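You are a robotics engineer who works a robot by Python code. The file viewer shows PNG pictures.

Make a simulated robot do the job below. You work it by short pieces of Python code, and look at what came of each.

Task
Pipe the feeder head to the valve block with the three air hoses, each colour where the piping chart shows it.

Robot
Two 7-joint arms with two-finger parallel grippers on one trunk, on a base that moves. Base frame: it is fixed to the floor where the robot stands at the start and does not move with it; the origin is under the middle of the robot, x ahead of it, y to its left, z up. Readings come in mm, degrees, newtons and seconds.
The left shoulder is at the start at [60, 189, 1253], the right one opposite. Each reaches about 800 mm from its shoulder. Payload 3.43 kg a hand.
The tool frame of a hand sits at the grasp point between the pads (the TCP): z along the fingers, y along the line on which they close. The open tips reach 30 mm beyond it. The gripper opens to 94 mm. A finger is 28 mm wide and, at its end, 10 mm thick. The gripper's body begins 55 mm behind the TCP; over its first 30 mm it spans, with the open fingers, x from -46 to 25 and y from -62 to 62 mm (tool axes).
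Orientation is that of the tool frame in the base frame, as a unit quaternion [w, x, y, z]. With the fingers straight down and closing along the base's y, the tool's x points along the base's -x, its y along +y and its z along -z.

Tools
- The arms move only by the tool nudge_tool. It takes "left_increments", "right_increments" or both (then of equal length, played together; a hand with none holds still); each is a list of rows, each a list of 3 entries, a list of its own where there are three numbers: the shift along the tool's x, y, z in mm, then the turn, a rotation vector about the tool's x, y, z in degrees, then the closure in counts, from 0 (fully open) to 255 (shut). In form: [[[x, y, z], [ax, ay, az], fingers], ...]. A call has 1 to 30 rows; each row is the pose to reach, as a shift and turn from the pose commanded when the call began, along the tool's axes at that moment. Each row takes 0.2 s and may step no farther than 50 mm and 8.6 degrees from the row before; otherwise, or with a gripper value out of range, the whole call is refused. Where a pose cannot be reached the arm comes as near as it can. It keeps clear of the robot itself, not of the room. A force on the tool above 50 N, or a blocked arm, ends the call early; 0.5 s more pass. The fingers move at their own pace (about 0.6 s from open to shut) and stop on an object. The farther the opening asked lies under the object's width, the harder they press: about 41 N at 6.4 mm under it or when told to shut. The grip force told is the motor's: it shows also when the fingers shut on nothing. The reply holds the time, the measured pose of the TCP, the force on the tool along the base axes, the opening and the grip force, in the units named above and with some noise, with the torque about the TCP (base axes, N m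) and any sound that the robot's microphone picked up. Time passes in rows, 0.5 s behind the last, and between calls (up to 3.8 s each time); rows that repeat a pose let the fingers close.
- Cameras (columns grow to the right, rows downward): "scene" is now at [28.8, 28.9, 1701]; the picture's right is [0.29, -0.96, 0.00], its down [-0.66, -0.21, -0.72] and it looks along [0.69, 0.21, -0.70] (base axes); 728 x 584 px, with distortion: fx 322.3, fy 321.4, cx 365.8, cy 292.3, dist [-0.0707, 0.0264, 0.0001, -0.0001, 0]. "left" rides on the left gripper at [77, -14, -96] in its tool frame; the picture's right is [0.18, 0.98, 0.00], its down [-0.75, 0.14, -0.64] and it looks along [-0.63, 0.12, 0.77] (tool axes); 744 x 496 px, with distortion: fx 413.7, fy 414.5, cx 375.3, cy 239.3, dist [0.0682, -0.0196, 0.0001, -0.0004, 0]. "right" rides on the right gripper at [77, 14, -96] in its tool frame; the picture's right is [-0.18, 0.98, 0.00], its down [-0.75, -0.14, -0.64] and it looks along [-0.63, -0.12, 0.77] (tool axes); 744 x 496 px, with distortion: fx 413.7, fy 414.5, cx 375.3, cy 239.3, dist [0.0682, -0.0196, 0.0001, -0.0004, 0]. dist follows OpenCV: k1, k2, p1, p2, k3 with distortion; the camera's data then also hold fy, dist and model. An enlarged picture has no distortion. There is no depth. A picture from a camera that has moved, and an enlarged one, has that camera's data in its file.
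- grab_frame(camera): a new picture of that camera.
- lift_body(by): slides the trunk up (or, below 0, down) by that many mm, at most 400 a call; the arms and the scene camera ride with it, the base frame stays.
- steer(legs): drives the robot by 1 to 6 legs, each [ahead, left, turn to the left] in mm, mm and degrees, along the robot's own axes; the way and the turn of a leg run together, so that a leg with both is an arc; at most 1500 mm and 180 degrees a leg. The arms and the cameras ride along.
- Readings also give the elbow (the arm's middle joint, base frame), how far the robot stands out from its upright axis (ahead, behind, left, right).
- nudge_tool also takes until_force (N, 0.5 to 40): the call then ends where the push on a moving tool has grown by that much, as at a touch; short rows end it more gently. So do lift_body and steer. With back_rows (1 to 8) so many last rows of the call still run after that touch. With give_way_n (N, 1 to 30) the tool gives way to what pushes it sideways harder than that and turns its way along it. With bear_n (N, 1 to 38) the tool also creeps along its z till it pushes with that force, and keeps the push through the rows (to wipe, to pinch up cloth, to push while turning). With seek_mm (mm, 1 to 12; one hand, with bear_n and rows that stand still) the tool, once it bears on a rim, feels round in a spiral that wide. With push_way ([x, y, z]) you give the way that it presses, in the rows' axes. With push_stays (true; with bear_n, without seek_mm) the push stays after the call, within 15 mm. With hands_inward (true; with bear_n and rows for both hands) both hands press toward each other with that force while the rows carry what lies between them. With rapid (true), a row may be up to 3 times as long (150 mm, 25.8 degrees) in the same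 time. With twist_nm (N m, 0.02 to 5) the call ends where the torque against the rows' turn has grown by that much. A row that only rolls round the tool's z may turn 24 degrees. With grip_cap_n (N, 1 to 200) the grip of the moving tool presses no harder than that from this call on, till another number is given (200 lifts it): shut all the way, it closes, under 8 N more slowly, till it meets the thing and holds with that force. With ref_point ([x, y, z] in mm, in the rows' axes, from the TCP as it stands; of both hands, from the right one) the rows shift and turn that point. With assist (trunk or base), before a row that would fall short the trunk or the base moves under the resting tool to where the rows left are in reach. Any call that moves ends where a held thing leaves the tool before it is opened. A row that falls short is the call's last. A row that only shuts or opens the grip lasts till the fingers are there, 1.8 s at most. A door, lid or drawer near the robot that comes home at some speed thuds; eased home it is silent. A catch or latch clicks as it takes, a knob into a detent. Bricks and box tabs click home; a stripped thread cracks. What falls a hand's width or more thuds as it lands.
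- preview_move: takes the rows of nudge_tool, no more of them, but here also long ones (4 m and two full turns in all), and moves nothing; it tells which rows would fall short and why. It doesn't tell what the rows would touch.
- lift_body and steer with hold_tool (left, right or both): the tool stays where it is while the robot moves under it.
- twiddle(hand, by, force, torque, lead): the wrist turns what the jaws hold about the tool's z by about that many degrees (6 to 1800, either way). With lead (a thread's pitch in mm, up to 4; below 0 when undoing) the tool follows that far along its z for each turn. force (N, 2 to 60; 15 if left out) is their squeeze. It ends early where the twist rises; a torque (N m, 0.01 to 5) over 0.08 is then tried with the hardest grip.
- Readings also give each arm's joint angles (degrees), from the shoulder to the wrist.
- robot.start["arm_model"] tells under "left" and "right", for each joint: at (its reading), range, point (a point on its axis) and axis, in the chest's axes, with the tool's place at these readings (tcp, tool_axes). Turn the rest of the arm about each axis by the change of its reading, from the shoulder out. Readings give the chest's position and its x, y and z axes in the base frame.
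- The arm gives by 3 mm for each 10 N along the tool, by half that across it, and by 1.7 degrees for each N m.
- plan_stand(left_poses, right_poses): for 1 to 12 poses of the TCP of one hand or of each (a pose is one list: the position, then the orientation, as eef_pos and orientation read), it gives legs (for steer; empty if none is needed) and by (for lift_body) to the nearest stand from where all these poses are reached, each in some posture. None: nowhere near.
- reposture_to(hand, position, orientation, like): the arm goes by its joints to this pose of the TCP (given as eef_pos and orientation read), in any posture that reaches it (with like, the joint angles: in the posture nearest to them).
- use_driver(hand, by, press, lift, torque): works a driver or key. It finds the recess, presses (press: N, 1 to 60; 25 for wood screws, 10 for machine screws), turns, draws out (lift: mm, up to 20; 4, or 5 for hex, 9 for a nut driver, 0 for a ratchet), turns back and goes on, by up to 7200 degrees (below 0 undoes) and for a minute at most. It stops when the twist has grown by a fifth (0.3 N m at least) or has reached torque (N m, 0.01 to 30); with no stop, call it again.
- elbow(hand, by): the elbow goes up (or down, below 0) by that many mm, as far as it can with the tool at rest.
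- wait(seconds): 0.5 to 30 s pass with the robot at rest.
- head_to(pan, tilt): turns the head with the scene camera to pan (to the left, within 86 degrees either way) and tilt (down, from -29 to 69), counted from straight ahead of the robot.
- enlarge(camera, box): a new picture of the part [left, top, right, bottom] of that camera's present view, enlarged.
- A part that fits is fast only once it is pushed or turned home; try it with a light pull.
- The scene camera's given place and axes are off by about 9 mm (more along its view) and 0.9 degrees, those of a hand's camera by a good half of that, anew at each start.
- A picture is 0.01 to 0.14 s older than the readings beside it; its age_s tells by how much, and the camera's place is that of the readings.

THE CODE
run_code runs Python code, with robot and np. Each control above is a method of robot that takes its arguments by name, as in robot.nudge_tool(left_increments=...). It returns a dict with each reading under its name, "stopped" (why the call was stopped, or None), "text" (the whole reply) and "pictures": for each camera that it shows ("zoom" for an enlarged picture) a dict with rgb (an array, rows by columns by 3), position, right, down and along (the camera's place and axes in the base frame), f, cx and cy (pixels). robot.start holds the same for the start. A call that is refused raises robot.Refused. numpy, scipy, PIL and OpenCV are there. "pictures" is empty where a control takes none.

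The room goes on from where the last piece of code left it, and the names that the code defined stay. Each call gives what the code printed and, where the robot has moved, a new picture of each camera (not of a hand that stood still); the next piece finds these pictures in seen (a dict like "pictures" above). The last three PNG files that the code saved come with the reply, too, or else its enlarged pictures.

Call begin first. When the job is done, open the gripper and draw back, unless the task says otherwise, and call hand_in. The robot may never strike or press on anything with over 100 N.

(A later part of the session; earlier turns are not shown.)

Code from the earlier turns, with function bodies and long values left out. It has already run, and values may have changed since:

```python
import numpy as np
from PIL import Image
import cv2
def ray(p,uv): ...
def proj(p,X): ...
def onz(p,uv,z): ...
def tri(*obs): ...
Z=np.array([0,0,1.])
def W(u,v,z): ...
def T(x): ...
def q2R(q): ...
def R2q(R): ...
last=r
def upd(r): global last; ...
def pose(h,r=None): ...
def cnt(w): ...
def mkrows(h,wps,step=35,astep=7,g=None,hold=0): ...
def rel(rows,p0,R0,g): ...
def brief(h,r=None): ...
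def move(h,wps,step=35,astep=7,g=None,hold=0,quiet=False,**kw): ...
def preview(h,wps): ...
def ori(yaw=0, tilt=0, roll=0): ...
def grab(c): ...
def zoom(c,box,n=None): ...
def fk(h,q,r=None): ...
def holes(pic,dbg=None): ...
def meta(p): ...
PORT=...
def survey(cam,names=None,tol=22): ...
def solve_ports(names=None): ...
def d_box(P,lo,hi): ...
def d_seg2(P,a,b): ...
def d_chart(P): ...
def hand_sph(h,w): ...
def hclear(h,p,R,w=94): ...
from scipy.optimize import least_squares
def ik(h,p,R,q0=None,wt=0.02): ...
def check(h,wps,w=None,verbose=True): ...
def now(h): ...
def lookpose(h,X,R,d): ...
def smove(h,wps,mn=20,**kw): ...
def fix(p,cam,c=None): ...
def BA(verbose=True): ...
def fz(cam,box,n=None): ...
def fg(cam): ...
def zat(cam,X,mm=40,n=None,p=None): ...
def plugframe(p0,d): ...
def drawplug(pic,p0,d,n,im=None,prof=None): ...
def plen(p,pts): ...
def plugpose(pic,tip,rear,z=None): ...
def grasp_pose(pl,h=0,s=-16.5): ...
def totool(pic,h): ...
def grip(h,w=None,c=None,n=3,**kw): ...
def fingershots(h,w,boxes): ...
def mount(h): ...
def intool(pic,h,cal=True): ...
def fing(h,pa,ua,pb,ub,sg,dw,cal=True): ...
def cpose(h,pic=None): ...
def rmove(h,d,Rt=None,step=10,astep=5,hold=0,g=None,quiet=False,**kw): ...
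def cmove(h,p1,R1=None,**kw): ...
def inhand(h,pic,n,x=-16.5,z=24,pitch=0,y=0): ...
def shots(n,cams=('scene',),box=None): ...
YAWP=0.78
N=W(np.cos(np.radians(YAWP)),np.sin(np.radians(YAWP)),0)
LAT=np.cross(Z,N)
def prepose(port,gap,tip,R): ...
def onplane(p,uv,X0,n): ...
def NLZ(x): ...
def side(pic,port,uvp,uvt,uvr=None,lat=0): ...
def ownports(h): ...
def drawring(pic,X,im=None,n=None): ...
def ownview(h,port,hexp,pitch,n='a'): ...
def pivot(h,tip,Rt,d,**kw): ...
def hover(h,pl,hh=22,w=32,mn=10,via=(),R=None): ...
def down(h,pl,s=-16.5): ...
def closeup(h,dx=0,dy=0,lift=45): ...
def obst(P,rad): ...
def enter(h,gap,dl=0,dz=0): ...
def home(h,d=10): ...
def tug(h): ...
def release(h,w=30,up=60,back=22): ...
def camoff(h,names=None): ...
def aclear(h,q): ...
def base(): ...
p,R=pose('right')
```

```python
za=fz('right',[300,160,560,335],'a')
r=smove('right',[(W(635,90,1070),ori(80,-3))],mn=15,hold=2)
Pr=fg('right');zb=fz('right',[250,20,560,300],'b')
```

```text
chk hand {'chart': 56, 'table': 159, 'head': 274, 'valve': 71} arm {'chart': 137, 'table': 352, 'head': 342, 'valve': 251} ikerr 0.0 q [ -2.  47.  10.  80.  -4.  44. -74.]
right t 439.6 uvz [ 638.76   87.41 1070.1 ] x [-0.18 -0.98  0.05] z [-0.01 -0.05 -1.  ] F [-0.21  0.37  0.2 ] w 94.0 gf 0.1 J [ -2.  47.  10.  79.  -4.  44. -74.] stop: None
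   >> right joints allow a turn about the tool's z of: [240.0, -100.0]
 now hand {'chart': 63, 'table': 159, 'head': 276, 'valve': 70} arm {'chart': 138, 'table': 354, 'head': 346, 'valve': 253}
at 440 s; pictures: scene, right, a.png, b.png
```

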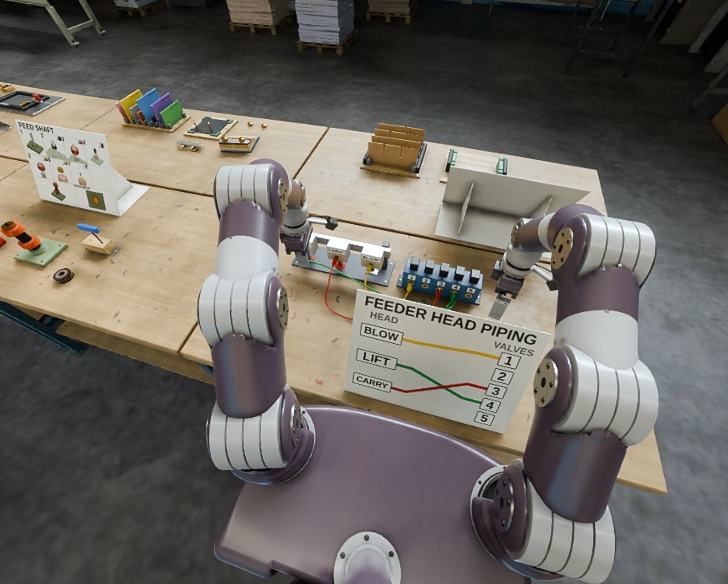

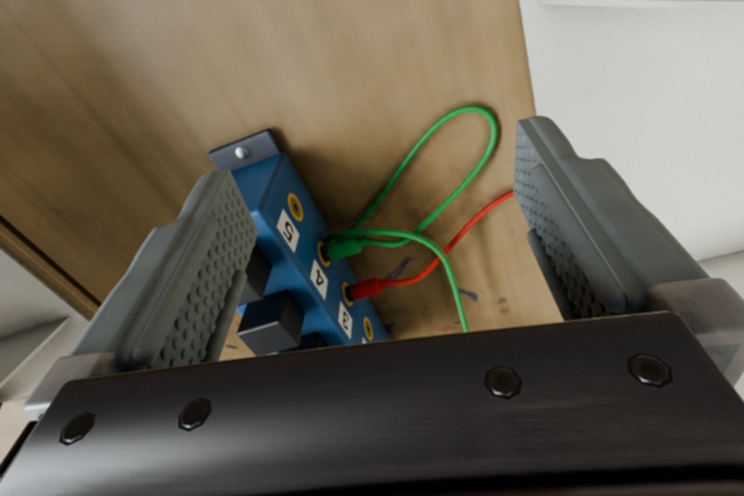

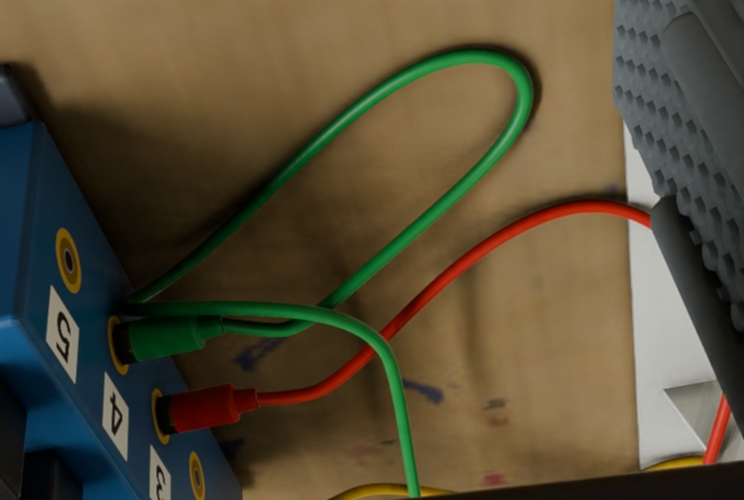

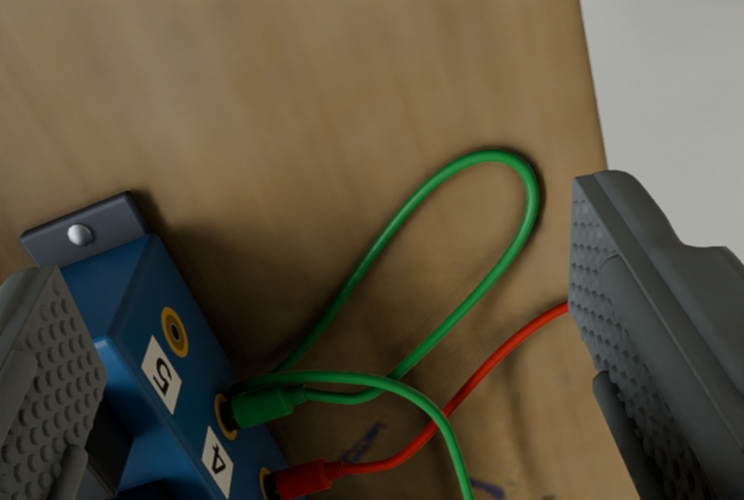

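```python
r=smove('right',[(W(635,30,1075),ori(82,6))],mn=15,hold=1)
upd(robot.steer(legs=[[12,130,-0.8]],hold_tool='right'));base();brief('left');now('left');now('right')
za=fz('right',[250,80,560,335],'a')
```

```text
chk hand {'chart': 58, 'table': 162, 'head': 309, 'valve': 90} arm {'chart': 137, 'table': 355, 'head': 380, 'valve': 262} ikerr 0.0 q [  9.  46.  11.  80.   9.  44. -96.]
right t 440.6 uvz [ 634.03   33.15 1075.  ] x [-0.14 -0.99 -0.1 ] z [ 0.01  0.1  -0.99] F [ 0.16 -0.97  0.1 ] w 94.0 gf 0.0 J [  9.  45.  11.  80.   9.  44. -96.] stop: None
   >> right joints allow a turn about the tool's z of: [260.0, -70.0]
 now hand {'chart': 57, 'table': 164, 'head': 339, 'valve': 110} arm {'chart': 138, 'table': 359, 'head': 418, 'valve': 281}
base [103.3  392.23] 14.7 None
left t 443.7 uvz [ 629.51  739.81 1068.9 ] x [ 0.17 -0.99  0.  ] z [ 0. -0. -1.] F [ 0.02 -0.73  0.  ] w 12.8 gf 41.1 J [19. 48. 12. 75.  0. 45. 80.] stop: None
 now hand {'chart': 250, 'table': 158, 'head': 74, 'valve': 343} arm {'chart': 298, 'table': 352, 'head': 220, 'valve': 453}
 now hand {'chart': 55, 'table': 165, 'head': 343, 'valve': 114} arm {'chart': 136, 'table': 359, 'head': 420, 'valve': 282}
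at 444 s; pictures: scene, right, left, a.png
```

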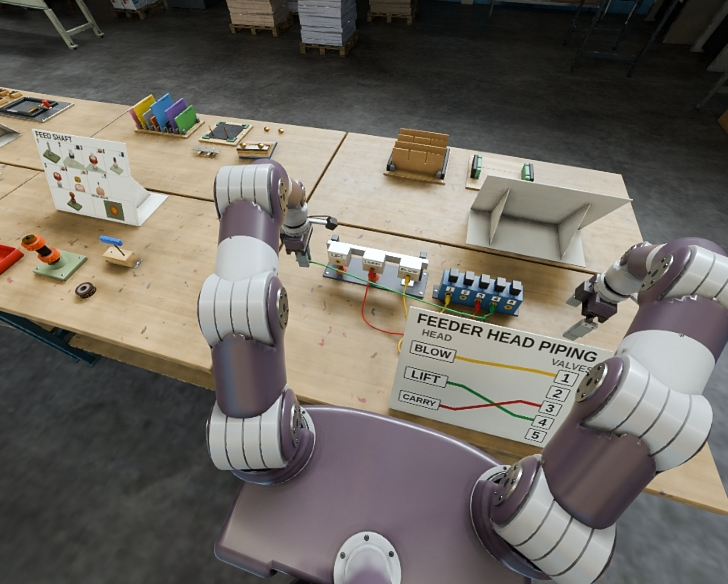

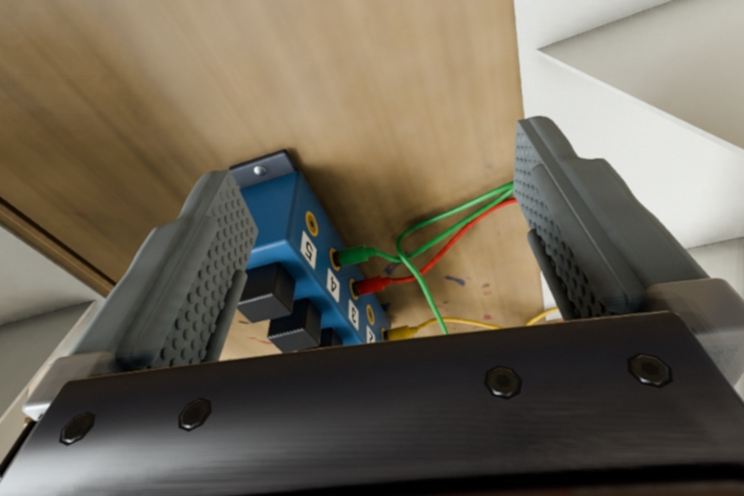

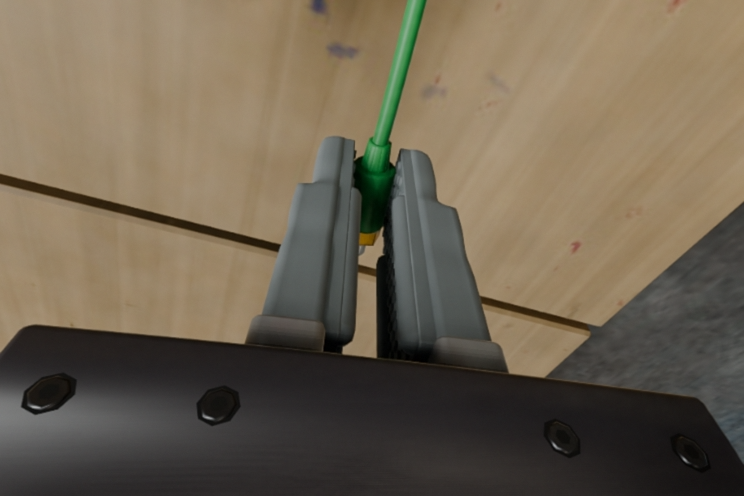

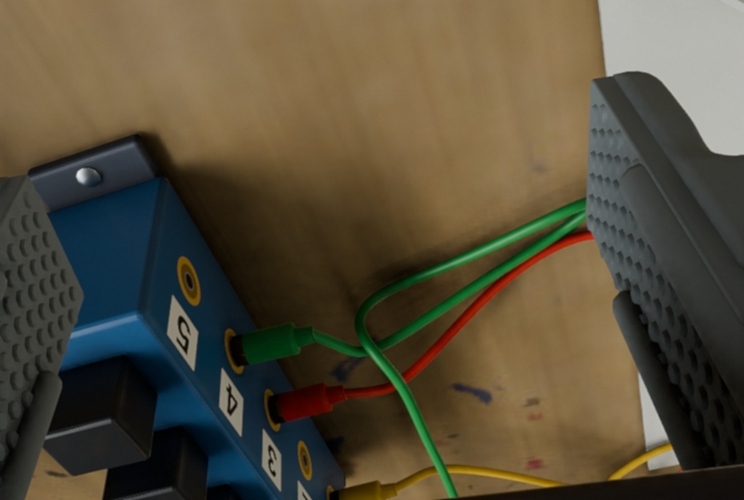

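```python
r=smove('right',[(W(625,45,1075),ori(98,4))],mn=15,hold=1)
za=fz('right',[250,80,560,335],'a')
r=smove('left',[(W(540,800,1110),ori(90,0))],step=8,mn=15,until_force=2.5)
zb=fz('right',[250,80,560,335],'b')
```

```text
chk hand {'chart': 47, 'table': 164, 'head': 316, 'valve': 97} arm {'chart': 134, 'table': 357, 'head': 401, 'valve': 274} ikerr 0.0 q [  21.   48.   10.   76.    5.   48. -122.]
right t 444.9 uvz [ 624.89   45.66 1074.4 ] x [ 0.14 -0.99 -0.07] z [-0.01  0.07 -1.  ] F [ 0.1  -0.03 -0.8 ] w 94.0 gf 0.0 J [  21.   48.   10.   76.    5.   48. -122.] stop: None
   >> right joints allow a turn about the tool's z of: [290.0, -50.0]
 now hand {'chart': 47, 'table': 163, 'head': 316, 'valve': 96} arm {'chart': 134, 'table': 358, 'head': 402, 'valve': 274}
 chk hand {'chart': 251, 'table': 169, 'head': 107, 'valve': 364} arm {'chart': 313, 'table': 362, 'head': 239, 'valve': 475} ikerr 0.0 q [30. 33. 15. 90.  0. 41. 59.]
left t 450.0 uvz [ 539.8   799.65 1110.1 ] x [ 0.01 -1.   -0.  ] z [ 0.  0. -1.] F [ 0.   0.  -0.3] w 12.8 gf 41.6 J [30. 33. 16. 90.  0. 41. 60.] stop: None
   >> left joints allow a turn about the tool's z of: [230.0, -110.0]
 now hand {'chart': 274, 'table': 200, 'head': 188, 'valve': 436} arm {'chart': 335, 'table': 369, 'head': 309, 'valve': 545}
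at 450 s; pictures: scene, right, left, a.png, b.png
```

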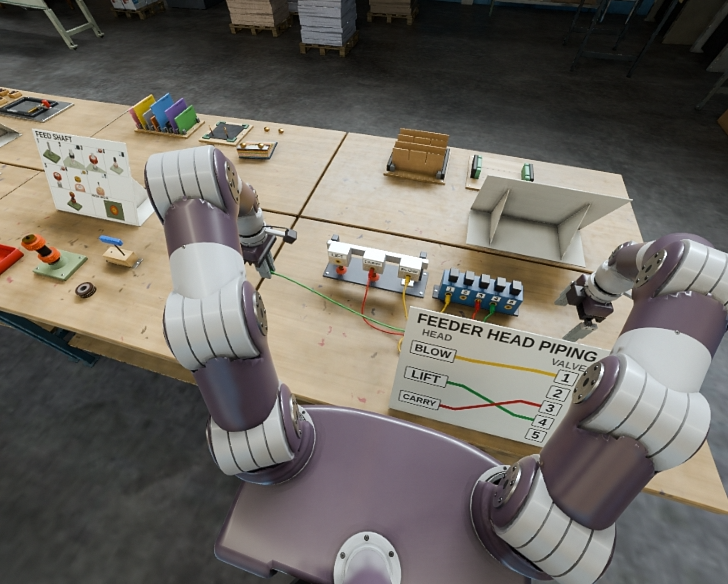

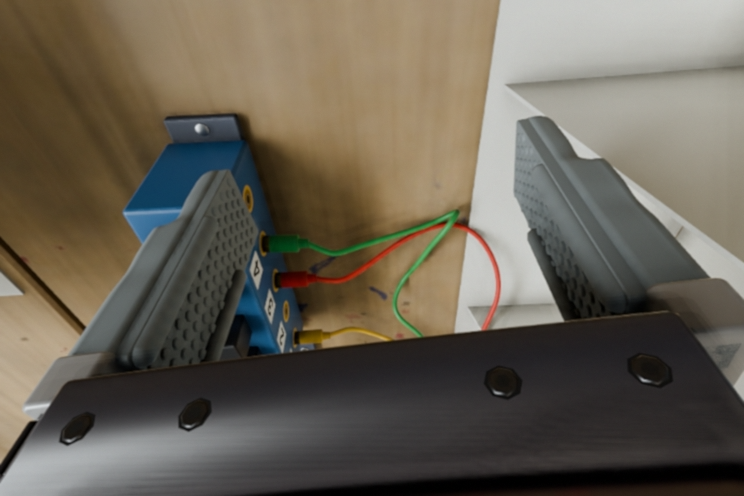

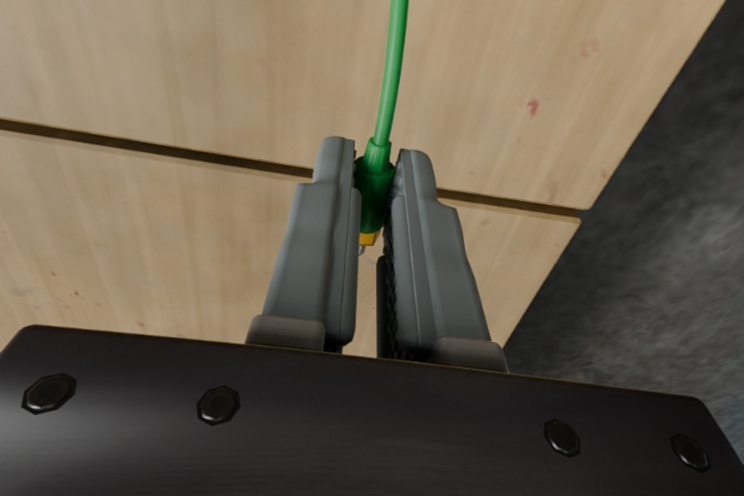

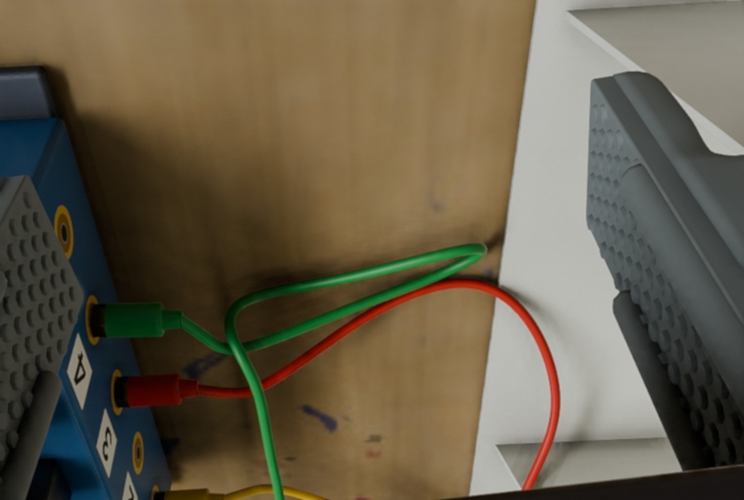

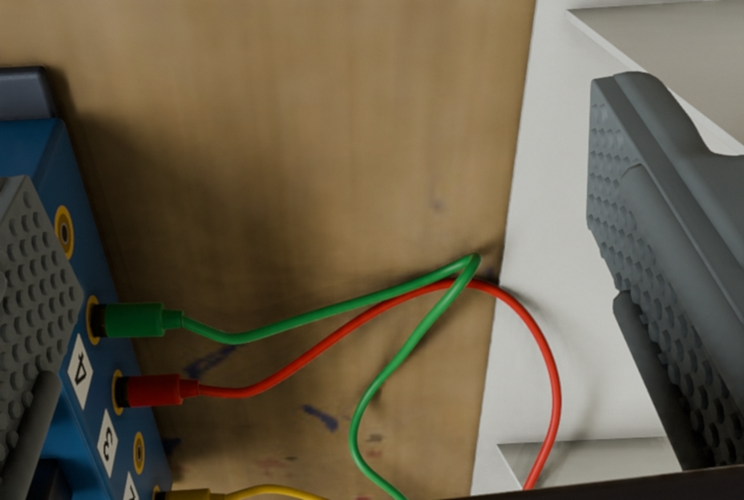

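```python
r=smove('left',[(W(525,845,1110),ori(85,0))],step=8,mn=15,until_force=2.5)
za=fz('right',[250,80,560,335],'a')
tipL=[-27,0.3,24.8]
pp=prepose('LIFT',25,tipL,ori(YAWP,2))
r=smove('left',[(W(590,800,1060),ori(45,0)),(W(640,720,1020),ori(10,1)),(pp[0]+Z*1,pp[1])],step=12,astep=4,mn=8,hold=2)
zb=fz('right',[250,80,560,335],'b')
```

```text
chk hand {'chart': 294, 'table': 200, 'head': 209, 'valve': 458} arm {'chart': 335, 'table': 369, 'head': 317, 'valve': 564} ikerr 0.0 q [36. 35. 14. 87.  0. 43. 48.]
left t 453.0 uvz [ 524.12  845.38 1109.4 ] x [-0.09 -1.    0.  ] z [ 0. -0. -1.] F [-0.58 -0.26  0.  ] w 12.8 gf 41.1 J [36. 35. 15. 87.  0. 43. 48.] stop: None
   >> left joints allow a turn about the tool's z of: [220.0, -120.0]
 now hand {'chart': 315, 'table': 199, 'head': 222, 'valve': 480} arm {'chart': 335, 'table': 369, 'head': 329, 'valve': 584}
 chk hand {'chart': 214, 'table': 85, 'head': 37, 'valve': 270} arm {'chart': 226, 'table': 279, 'head': 144, 'valve': 355} ikerr 0.0 q [ 11.  58.  14.  69.   1.  38. -11.]
left t 459.4 uvz [661.8  676.53 996.2 ] x [-1.   -0.01 -0.03] z [ 0.03  0.   -1.  ] F [0.61 0.36 0.2 ] w 12.9 gf 41.2 J [ 11.  57.  14.  68.   1.  38. -11.] stop: None
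   >> left joints allow a turn about the tool's z of: [160.0, -180.0]
 now hand {'chart': 215, 'table': 85, 'head': 36, 'valve': 270} arm {'chart': 224, 'table': 279, 'head': 144, 'valve': 354}
at 459 s; pictures: scene, left, a.png, b.png
```

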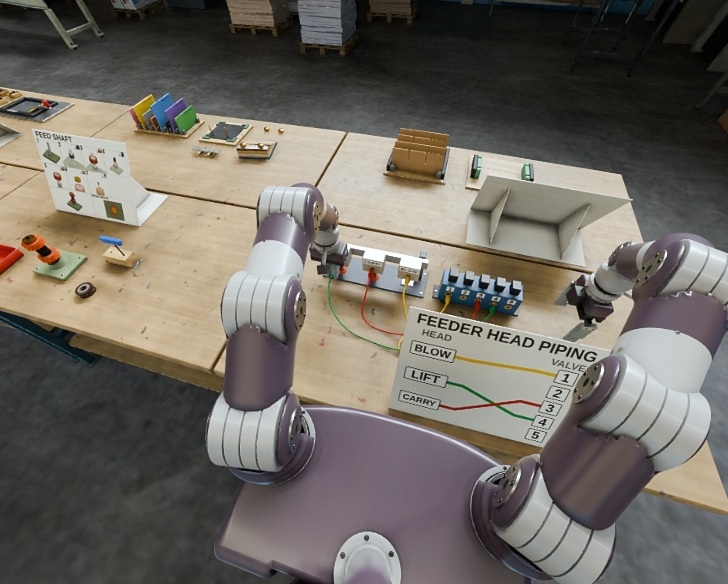

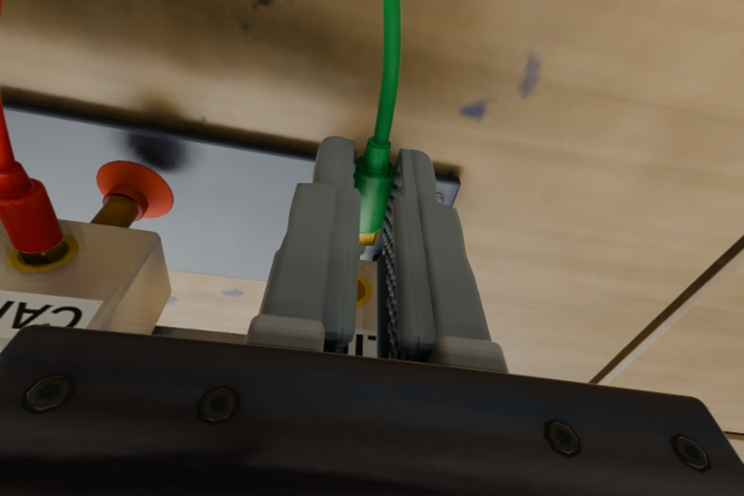

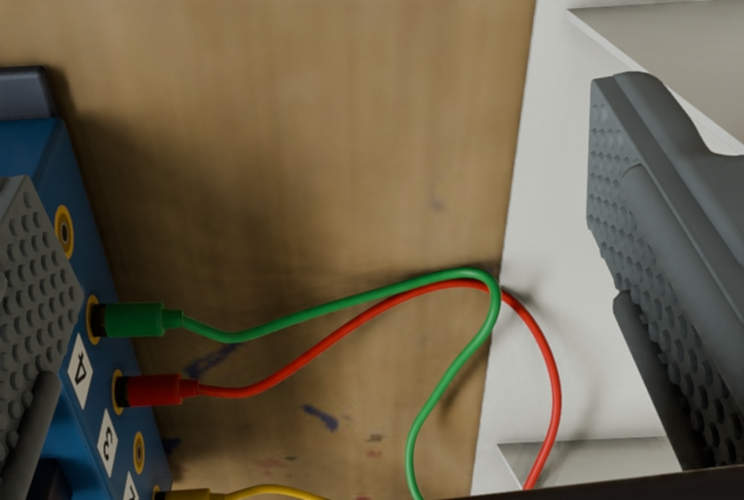

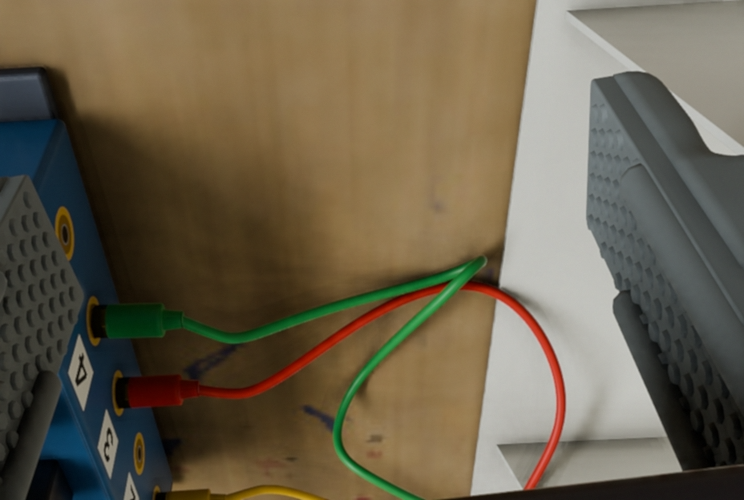

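```python
r=smove('right',[(W(632,250,1080),ori(85,15)),(W(625,400,1070),ori(78,28)),(W(622,480,1055),ori(76,32))],mn=12,hold=2)
def arcview(h,port,hexp,pitch,n='a'):
    z=fix(zoom(h,[310,210,430,330]),h);zt=intool(z,h);rgb=z['rgb'];hsv=cv2.cvtColor(cv2.GaussianBlur(rgb,(3,3),0),cv2.COLOR_RGB2HSV)
    m=((hsv[...,0]>=14)&(hsv[...,0]<=32)&(hsv[...,1]>170)).astype(np.uint8)
    cs,_=cv2.findContours(m,cv2.RETR_EXTERNAL,cv2.CHAIN_APPROX_NONE);uv=np.vstack([c[:,0] for c in cs if len(c)>60])[::3].astype(float)
    Q=np.array([NLZ(onplane(z,p,PORT[port],N)-PORT[port])[1:] for p in uv])
    best=None
    for a in np.arange(-3,3.1,.5):
        for b in np.arange(-4,4.1,.5):
            k=np.abs(np.linalg.norm(Q-[a,b],axis=1)-10)<.3
            if best is None or k.sum()>best[0]:best=(k.sum(),a,b)
    c=np.array(best[1:])
    for it in range(4):
        k=np.abs(np.linalg.norm(Q-c,axis=1)-9.95)<.3
        c=least_squares(lambda c:np.linalg.norm(Q[k]-c,axis=1)-9.95,c).x
    X=PORT[port]+LAT*c[0]+Z*c[1]
    d=np.array([-np.cos(np.radians(pitch)),0,-np.sin(np.radians(pitch))])
    Mw=np.array([z['right'],z['down'],z['along']]).T;Mt=np.array([zt['right'],zt['down'],zt['along']])
    tip=z['position']+Mw@Mt@(np.array(hexp)+9.7*d-zt['position'])
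    im=np.clip(rgb*1.6,0,255).astype(np.uint8);im=drawplug(zt,np.array(hexp,float),d,None,im)
    for p in uv[k]:cv2.circle(im,tuple(int(t) for t in p),1,(255,0,0),-1)
    drawring(z,X,im,n);print('arc centre',c,'pts',k.sum(),'tip-port',NLZ(tip-X),'dir',np.degrees(NLZ(Mw@Mt@d)[1:]));return tip-X
e2=arcview('left','LIFT',[-17,0.3,24.5],-1.5)
zr=zat('right',PORT['LIFT']-N*32,50,'b')
```

```text
chk hand {'chart': 32, 'table': 144, 'head': 36, 'valve': 66} arm {'chart': 77, 'table': 306, 'head': 201, 'valve': 227} ikerr 0.0 q [ -22.   46.   19.   78.   60.   30. -105.]
right t 462.9 uvz [ 623.98  480.94 1055.3 ] x [-0.21 -0.82 -0.53] z [ 0.12  0.51 -0.85] F [ 0.17 -0.15  0.  ] w 94.0 gf 0.0 J [ -22.   45.   21.   76.   58.   30. -104.] stop: None
   >> right joints allow a turn about the tool's z of: [280.0, -80.0]
 now hand {'chart': 35, 'table': 144, 'head': 34, 'valve': 130} arm {'chart': 78, 'table': 306, 'head': 199, 'valve': 225}
arc centre [ 0.42 -3.1 ] pts 55 tip-port [-25.26   0.5    4.61] dir [0.04 0.55]
at 463 s; pictures: scene, right, a.png, b.png
```

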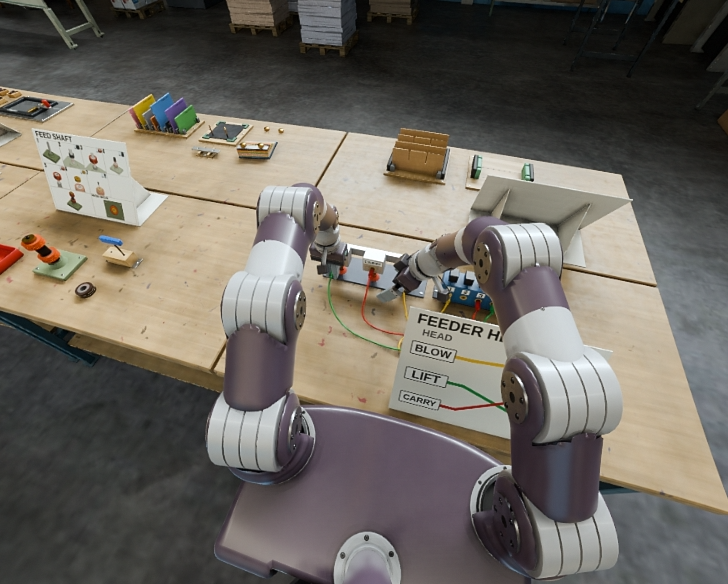

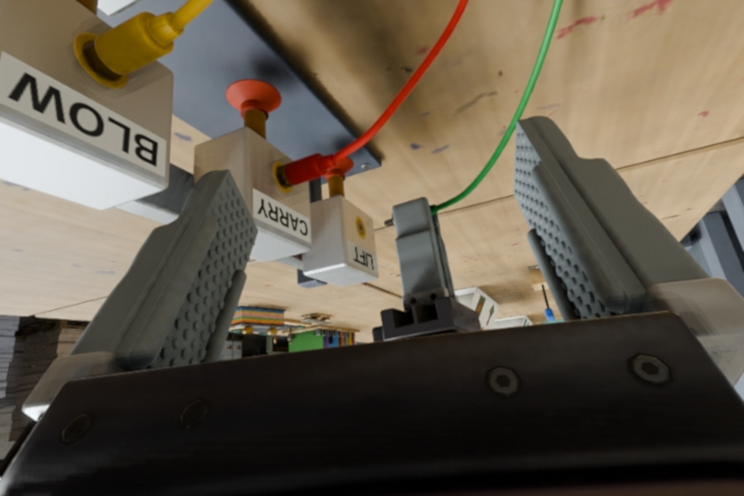

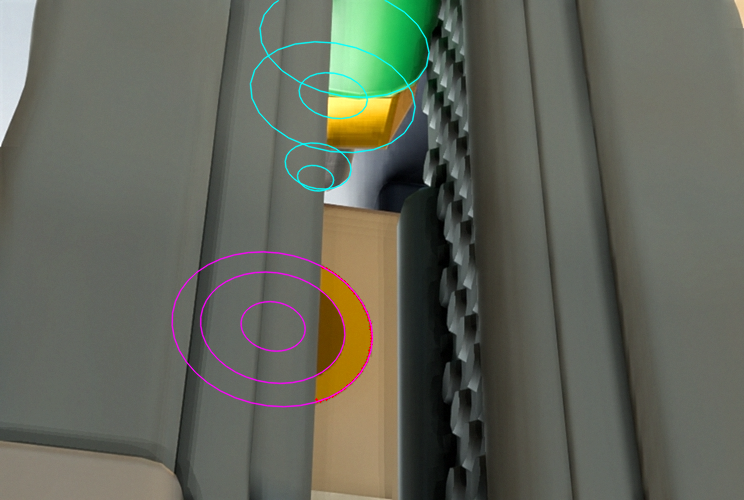

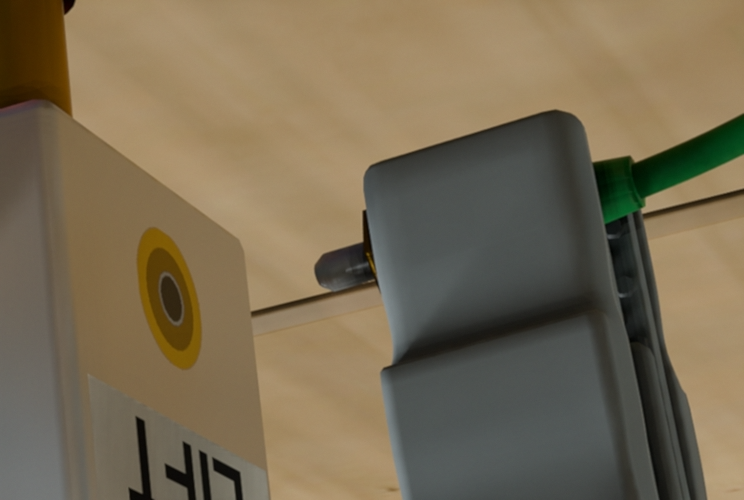

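```python
e=side(zr,'LIFT',(171,298),(315,274),(637,183),lat=e2@LAT)
pivot('left',tipL,ori(YAWP,0.6),N*(-e@N-7)-Z*e[2]-LAT*0.2,step=5,astep=2,hold=3);now('left')
e2=arcview('left','LIFT',[-17,0.3,24.5],-1)
zr=zat('right',PORT['LIFT']-N*25,45,'b')
```

```text
port seen-model [-1.3   0.   -1.31] tip-port [-21.32   0.5    1.62]
len 45.5 pitch(up+) 1.6
left t 465.3 uvz [676.45 676.02 994.9 ] x [-1.   -0.01 -0.01] z [ 0.01 -0.   -1.  ] F [ 0.32  0.02 -0.4 ] w 12.9 gf 40.8 J [ 10.  62.  11.  62.   0.  44. -10.] stop: None
   >> left joints allow a turn about the tool's z of: [160.0, -180.0]
 now hand {'chart': 220, 'table': 84, 'head': 22, 'valve': 268} arm {'chart': 223, 'table': 277, 'head': 132, 'valve': 350}
arc centre [ 0.37 -2.79] pts 45 tip-port [-9.9  -1.02  2.51] dir [-0.01 -0.66]
at 465 s; pictures: scene, left, a.png, b.png
```

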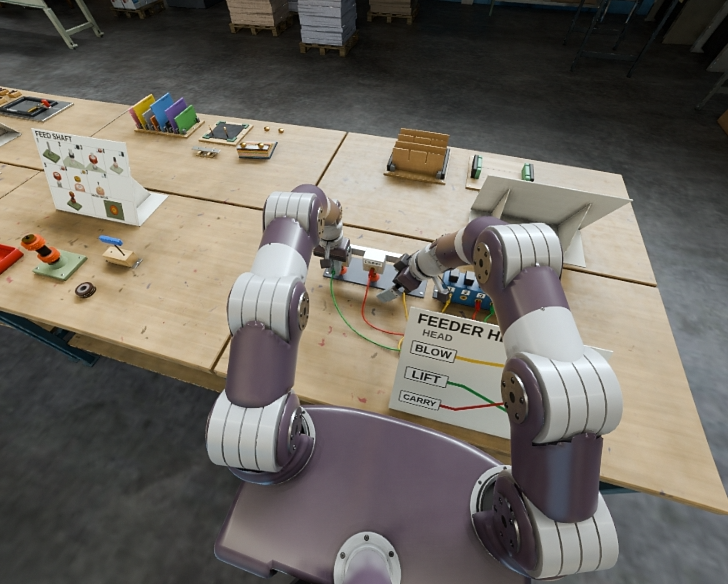

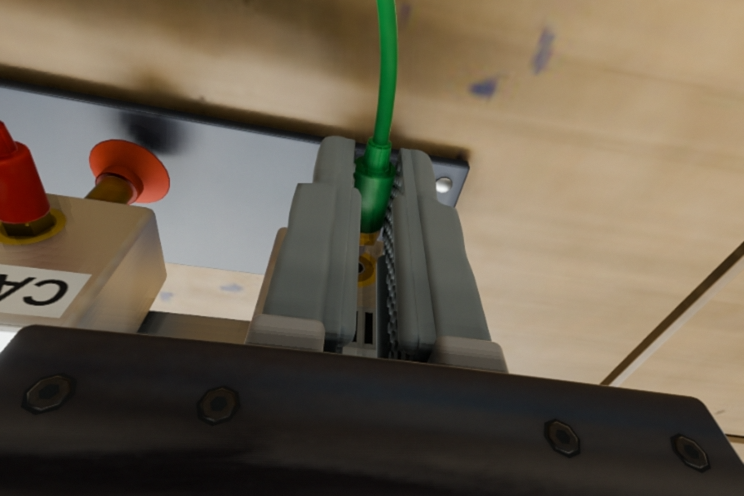

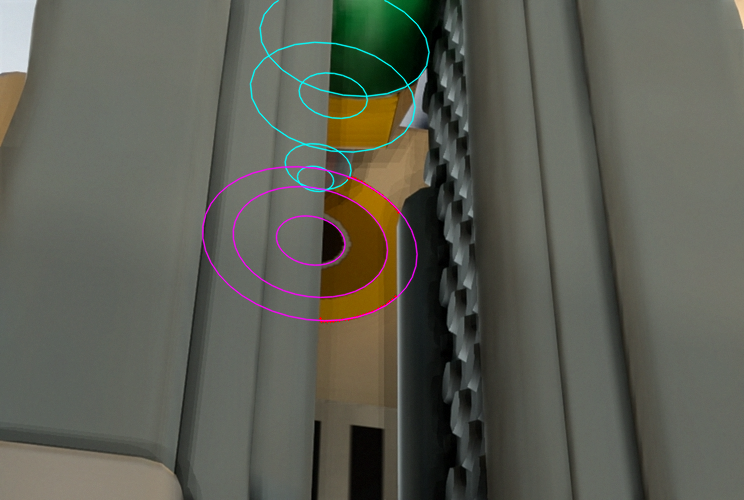

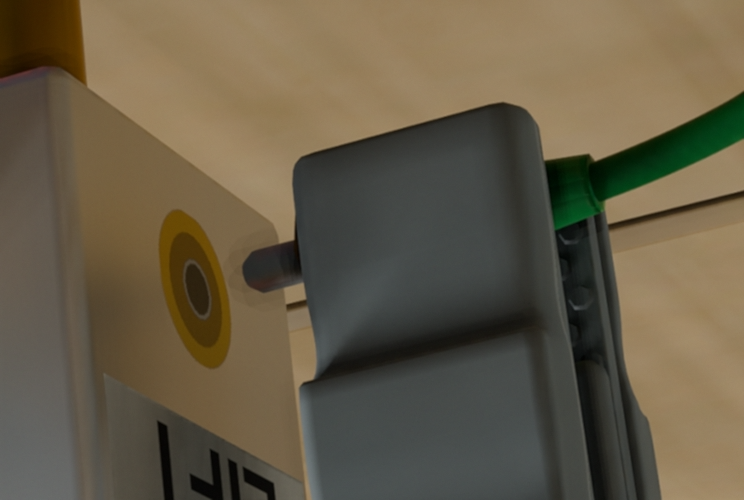

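```python
e=side(zr,'LIFT',(197,289),(244,274),(597,185),lat=e2@LAT)
rmove('left',N*2.8+LAT*1.4-Z*e[2]*0.7,step=1.5,hold=3)
e2=arcview('left','LIFT',[-17,0.3,24.5],-1)
zr=zat('right',PORT['LIFT']-N*25,45,'b')
```

```text
port seen-model [-1.15  0.   -1.28] tip-port [-6.91 -1.02  0.03]
len 45.7 pitch(up+) -0.2
left t 466.6 uvz [678.97 676.6  996.3 ] x [-1.   -0.02 -0.01] z [ 0.01 -0.   -1.  ] F [ 0.03  0.1  -0.1 ] w 12.8 gf 41.2 J [ 10.  62.  11.  61.   0.  45. -10.] stop: None
   >> left joints allow a turn about the tool's z of: [160.0, -180.0]
arc centre [ 0.37 -2.64] pts 61 tip-port [-7.34  1.1   3.58] dir [ 0.05 -0.65]
at 467 s; pictures: scene, a.png, b.png
```

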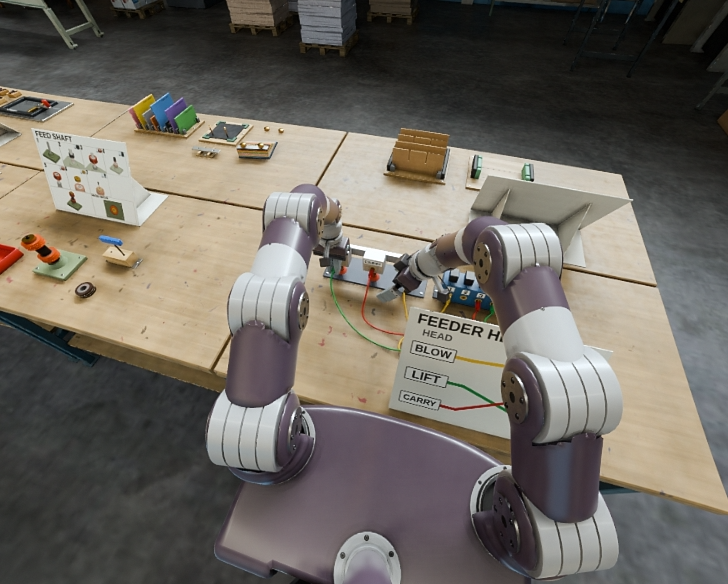

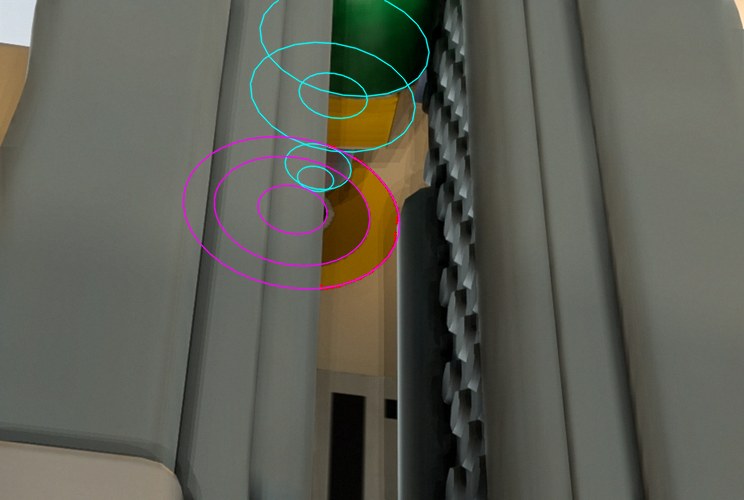

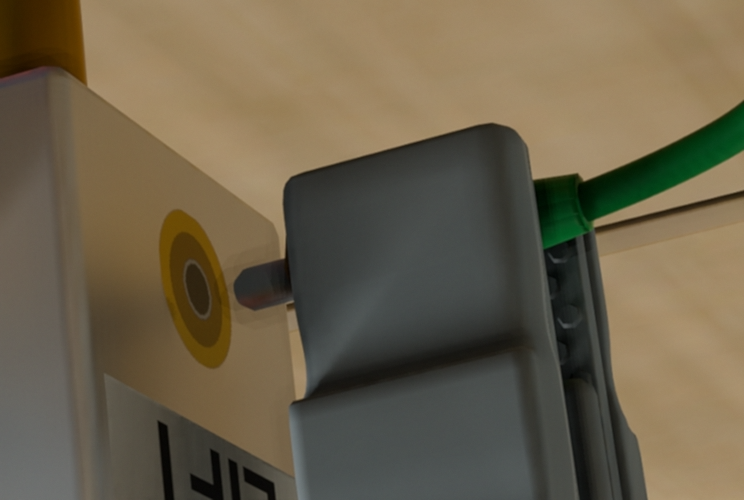

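```python
e=side(zr,'LIFT',(197,289),(235,291),(584,204),lat=e2@LAT)
rmove('left',N*1.5-LAT*0.8-Z*e[2]*0.7,step=1.5,hold=3)
e2=arcview('left','LIFT',[-17,0.3,24.5],-1)
zr=zat('right',PORT['LIFT']-N*25,45,'b')
```

```text
port seen-model [-1.13  0.   -1.29] tip-port [-4.59  1.1   1.06]
len 45.6 pitch(up+) -0.2
left t 467.7 uvz [681.81 676.79 995.4 ] x [-1.   -0.02 -0.01] z [ 0.01 -0.   -1.  ] F [-0.2  -0.36 -0.6 ] w 12.8 gf 41.0 J [ 10.  63.  11.  61.   0.  45. -10.] stop: None
   >> left joints allow a turn about the tool's z of: [160.0, -180.0]
arc centre [ 1.18 -2.64] pts 54 tip-port [-5.45  0.64  2.51] dir [ 0.01 -0.74]
at 468 s; pictures: scene, a.png, b.png
```

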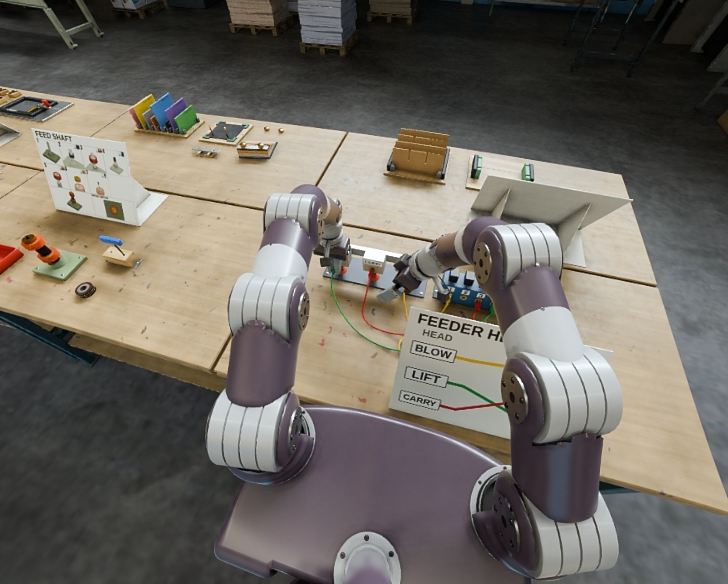

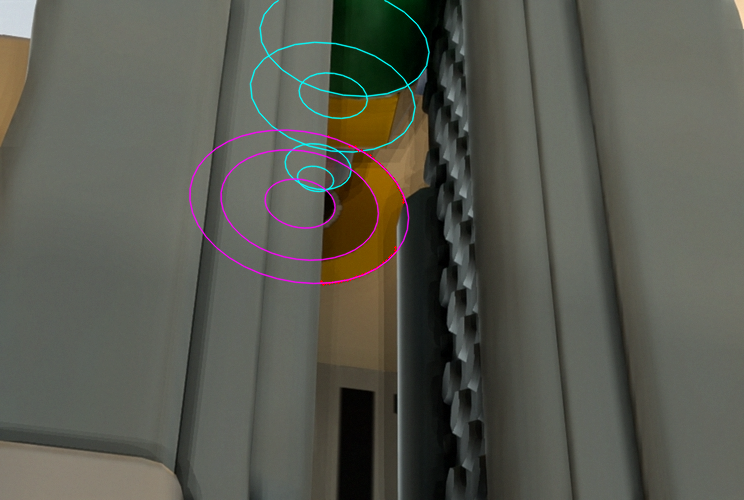

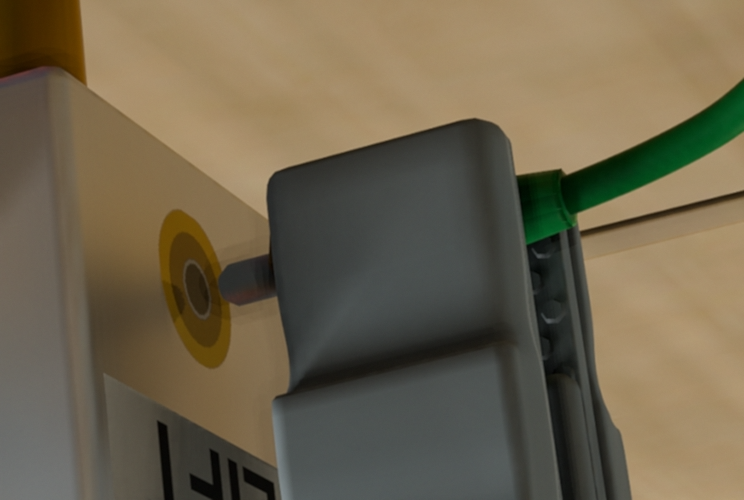

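```python
e=side(zr,'LIFT',(197,289),(219,287),(567,199),lat=0.8)
u0=pose('left')[0]@N
rmove('left',-LAT*0.5-Z*e[2]*0.6,step=1.5,hold=2,quiet=True)
rmove('left',N*12,step=0.6,until_force=5);print('moved',pose('left')[0]@N-u0)
zr=zat('right',PORT['LIFT']-N*25,45,'b')
z=zoom('left',[325,215,405,285]);im=np.clip(z['rgb'].astype(float)*2,0,255).astype(np.uint8);Image.fromarray(im).save('a.png')
```

```text
port seen-model [-1.13 -0.   -1.19] tip-port [-2.63  0.8   0.14]
len 45.7 pitch(up+) -0.1
left t 470.2 uvz [683.17 676.44 995.9 ] x [-1.   -0.01 -0.01] z [ 0.01 -0.   -1.  ] F [-0.19 -2.33  1.5 ] w 12.8 gf 40.4 J [ 10.  64.  10.  60.   0.  46. -10.] stop: stopped in row 6 (left hand): the force on the tool changed by as much as was asked; the commanded pose now lies on the row's line, as far along as the tool got
   >> left joints allow a turn about the tool's z of: [160.0, -180.0]
   >> stopped in row 6 (left hand): the force on the tool changed by as much as was asked; the commanded pose now lies on the row's line, as far along as the tool got
moved 1.3498632588954251
at 470 s; pictures: scene, left, b.png, a.png
```

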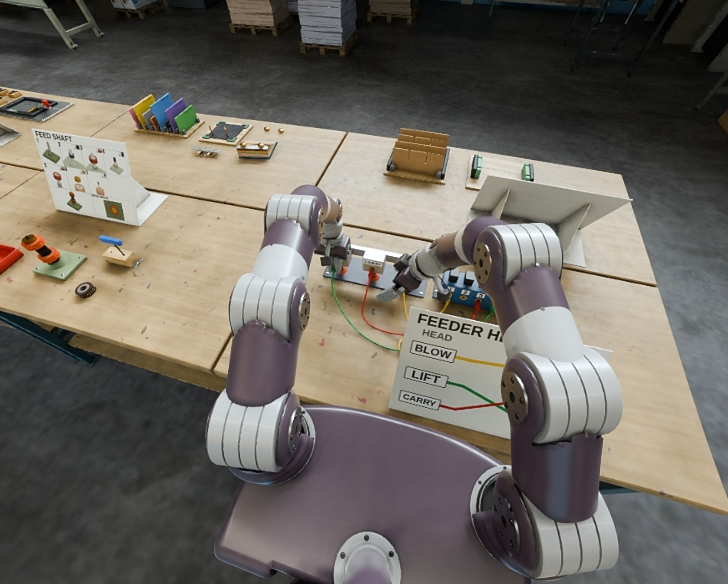

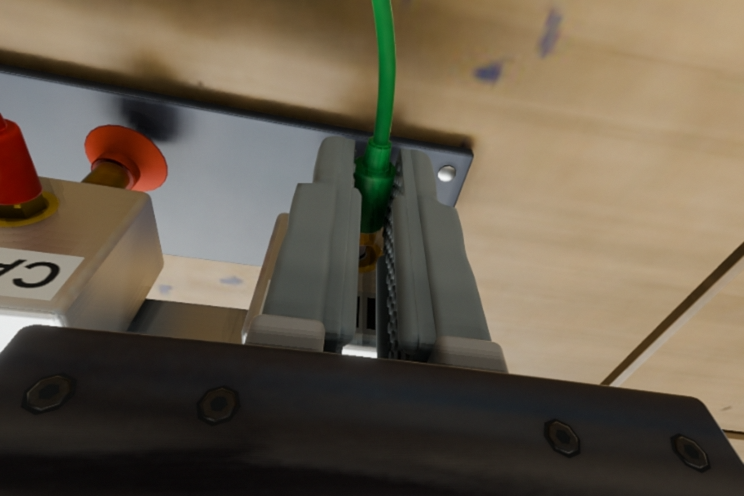

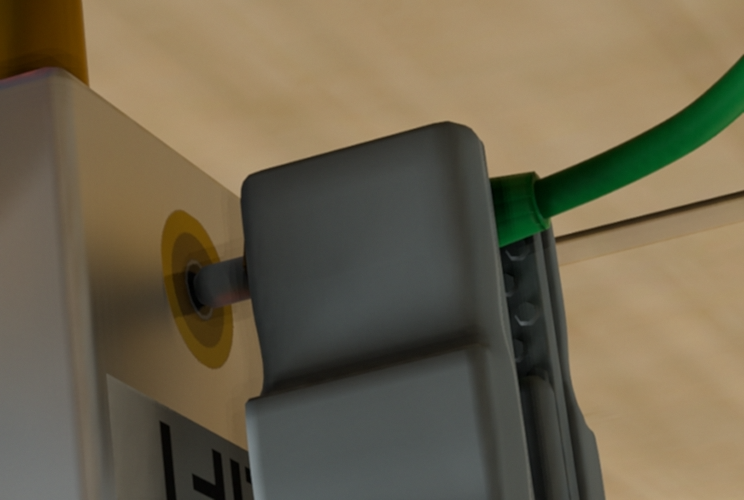

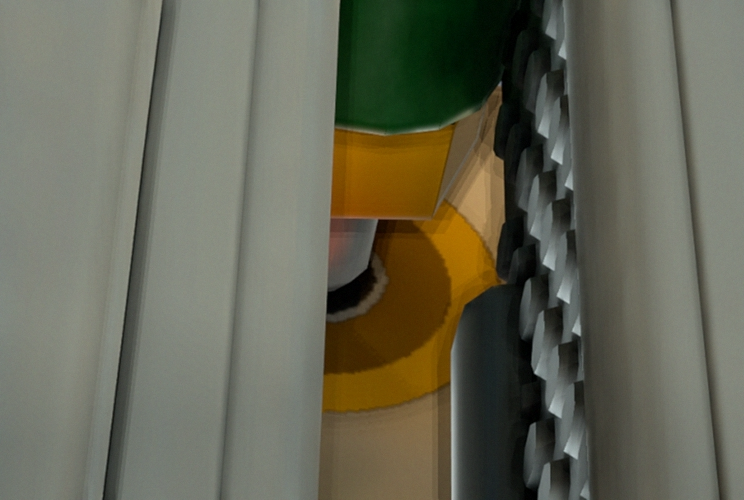

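```python
rmove('left',-N*1.8,step=1,hold=1,quiet=True)
rmove('left',LAT*0.5+Z*0.3,step=1,hold=3,quiet=True)
e2=arcview('left','LIFT',[-17,0.3,24.5],-1)
u0=pose('left')[0]@N
rmove('left',N*9,step=0.4,until_force=5);print('moved',pose('left')[0]@N-u0)
zr=zat('right',PORT['LIFT']-N*25,45,'b')
```

```text
arc centre [ 0.18 -2.37] pts 52 tip-port [-4.47  0.71  2.21] dir [ 0.02 -0.77]
left t 473.9 uvz [683.36 676.39 995.2 ] x [-1.   -0.01 -0.  ] z [ 0. -0. -1.] F [-1.21 -1.86  0.4 ] w 12.8 gf 40.7 J [ 10.  64.  10.  60.   0.  46. -10.] stop: stopped in row 8 (left hand): the force on the tool changed by as much as was asked; the commanded pose now lies on the row's line, as far along as the tool got
   >> left joints allow a turn about the tool's z of: [160.0, -180.0]
   >> stopped in row 8 (left hand): the force on the tool changed by as much as was asked; the commanded pose now lies on the row's line, as far along as the tool got
moved 2.101875646137273
at 474 s; pictures: scene, a.png, b.png
```

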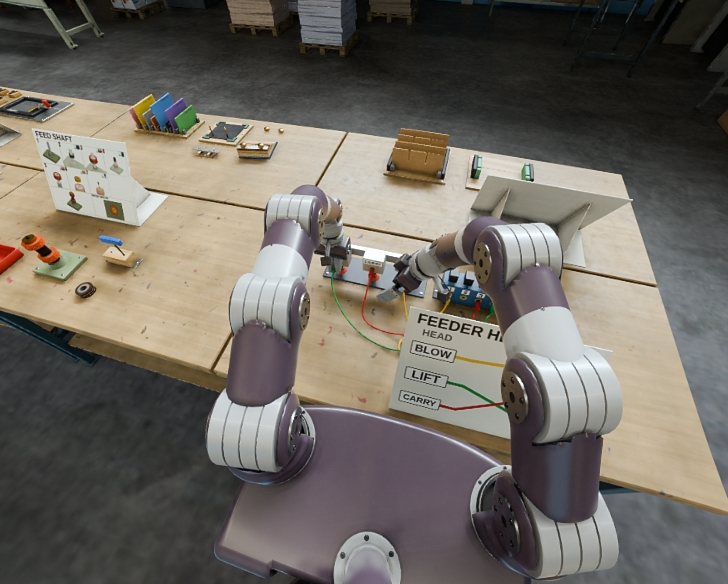

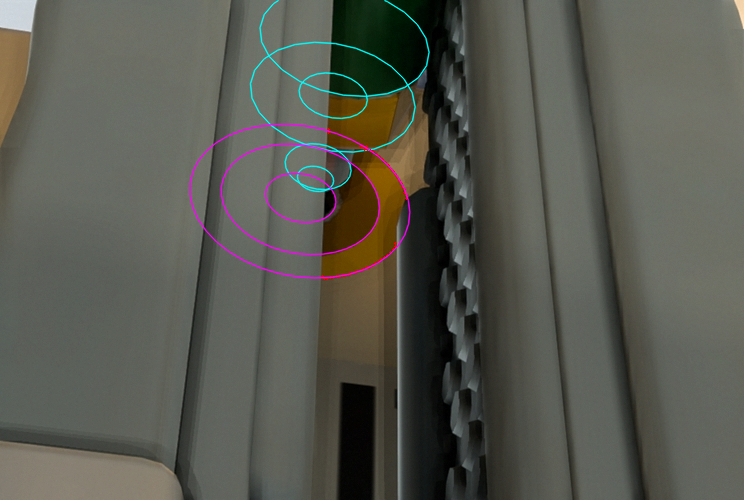

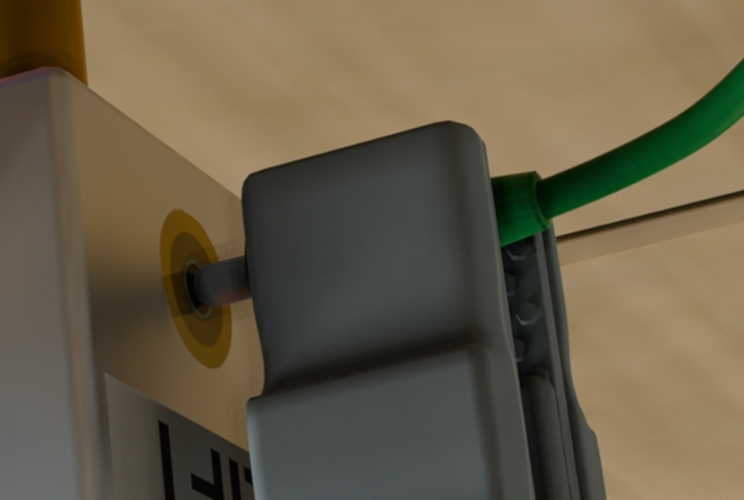

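```python
rmove('left',-LAT*0.9,step=0.5,hold=3)
u0=pose('left')[0]@N
rmove('left',N*8,step=0.5,until_force=6);print('moved',pose('left')[0]@N-u0)
zr=zat('right',PORT['LIFT']-N*25,45,'b')
```

```text
left t 475.0 uvz [683.36 676.39 995.2 ] x [-1.   -0.01 -0.  ] z [ 0. -0. -1.] F [-1.21 -2.27  0.1 ] w 12.8 gf 40.9 J [ 10.  64.  10.  60.   0.  46. -10.] stop: None
   >> left joints allow a turn about the tool's z of: [160.0, -180.0]
left t 478.5 uvz [688.13 675.66 995.7 ] x [-1.   -0.01 -0.01] z [ 0.01 -0.   -1.  ] F [-2.2 -1.7  0.2] w 12.8 gf 41.4 J [ 10.  65.  10.  58.   0.  47. -10.] stop: stopped in row 15 (left hand): the force on the tool changed by as much as was asked; the commanded pose now lies on the row's line, as far along as the tool got
   >> left joints allow a turn about the tool's z of: [160.0, -180.0]
   >> stopped in row 15 (left hand): the force on the tool changed by as much as was asked; the commanded pose now lies on the row's line, as far along as the tool got
moved 4.760712386193632
at 479 s; pictures: scene, left, b.png
```

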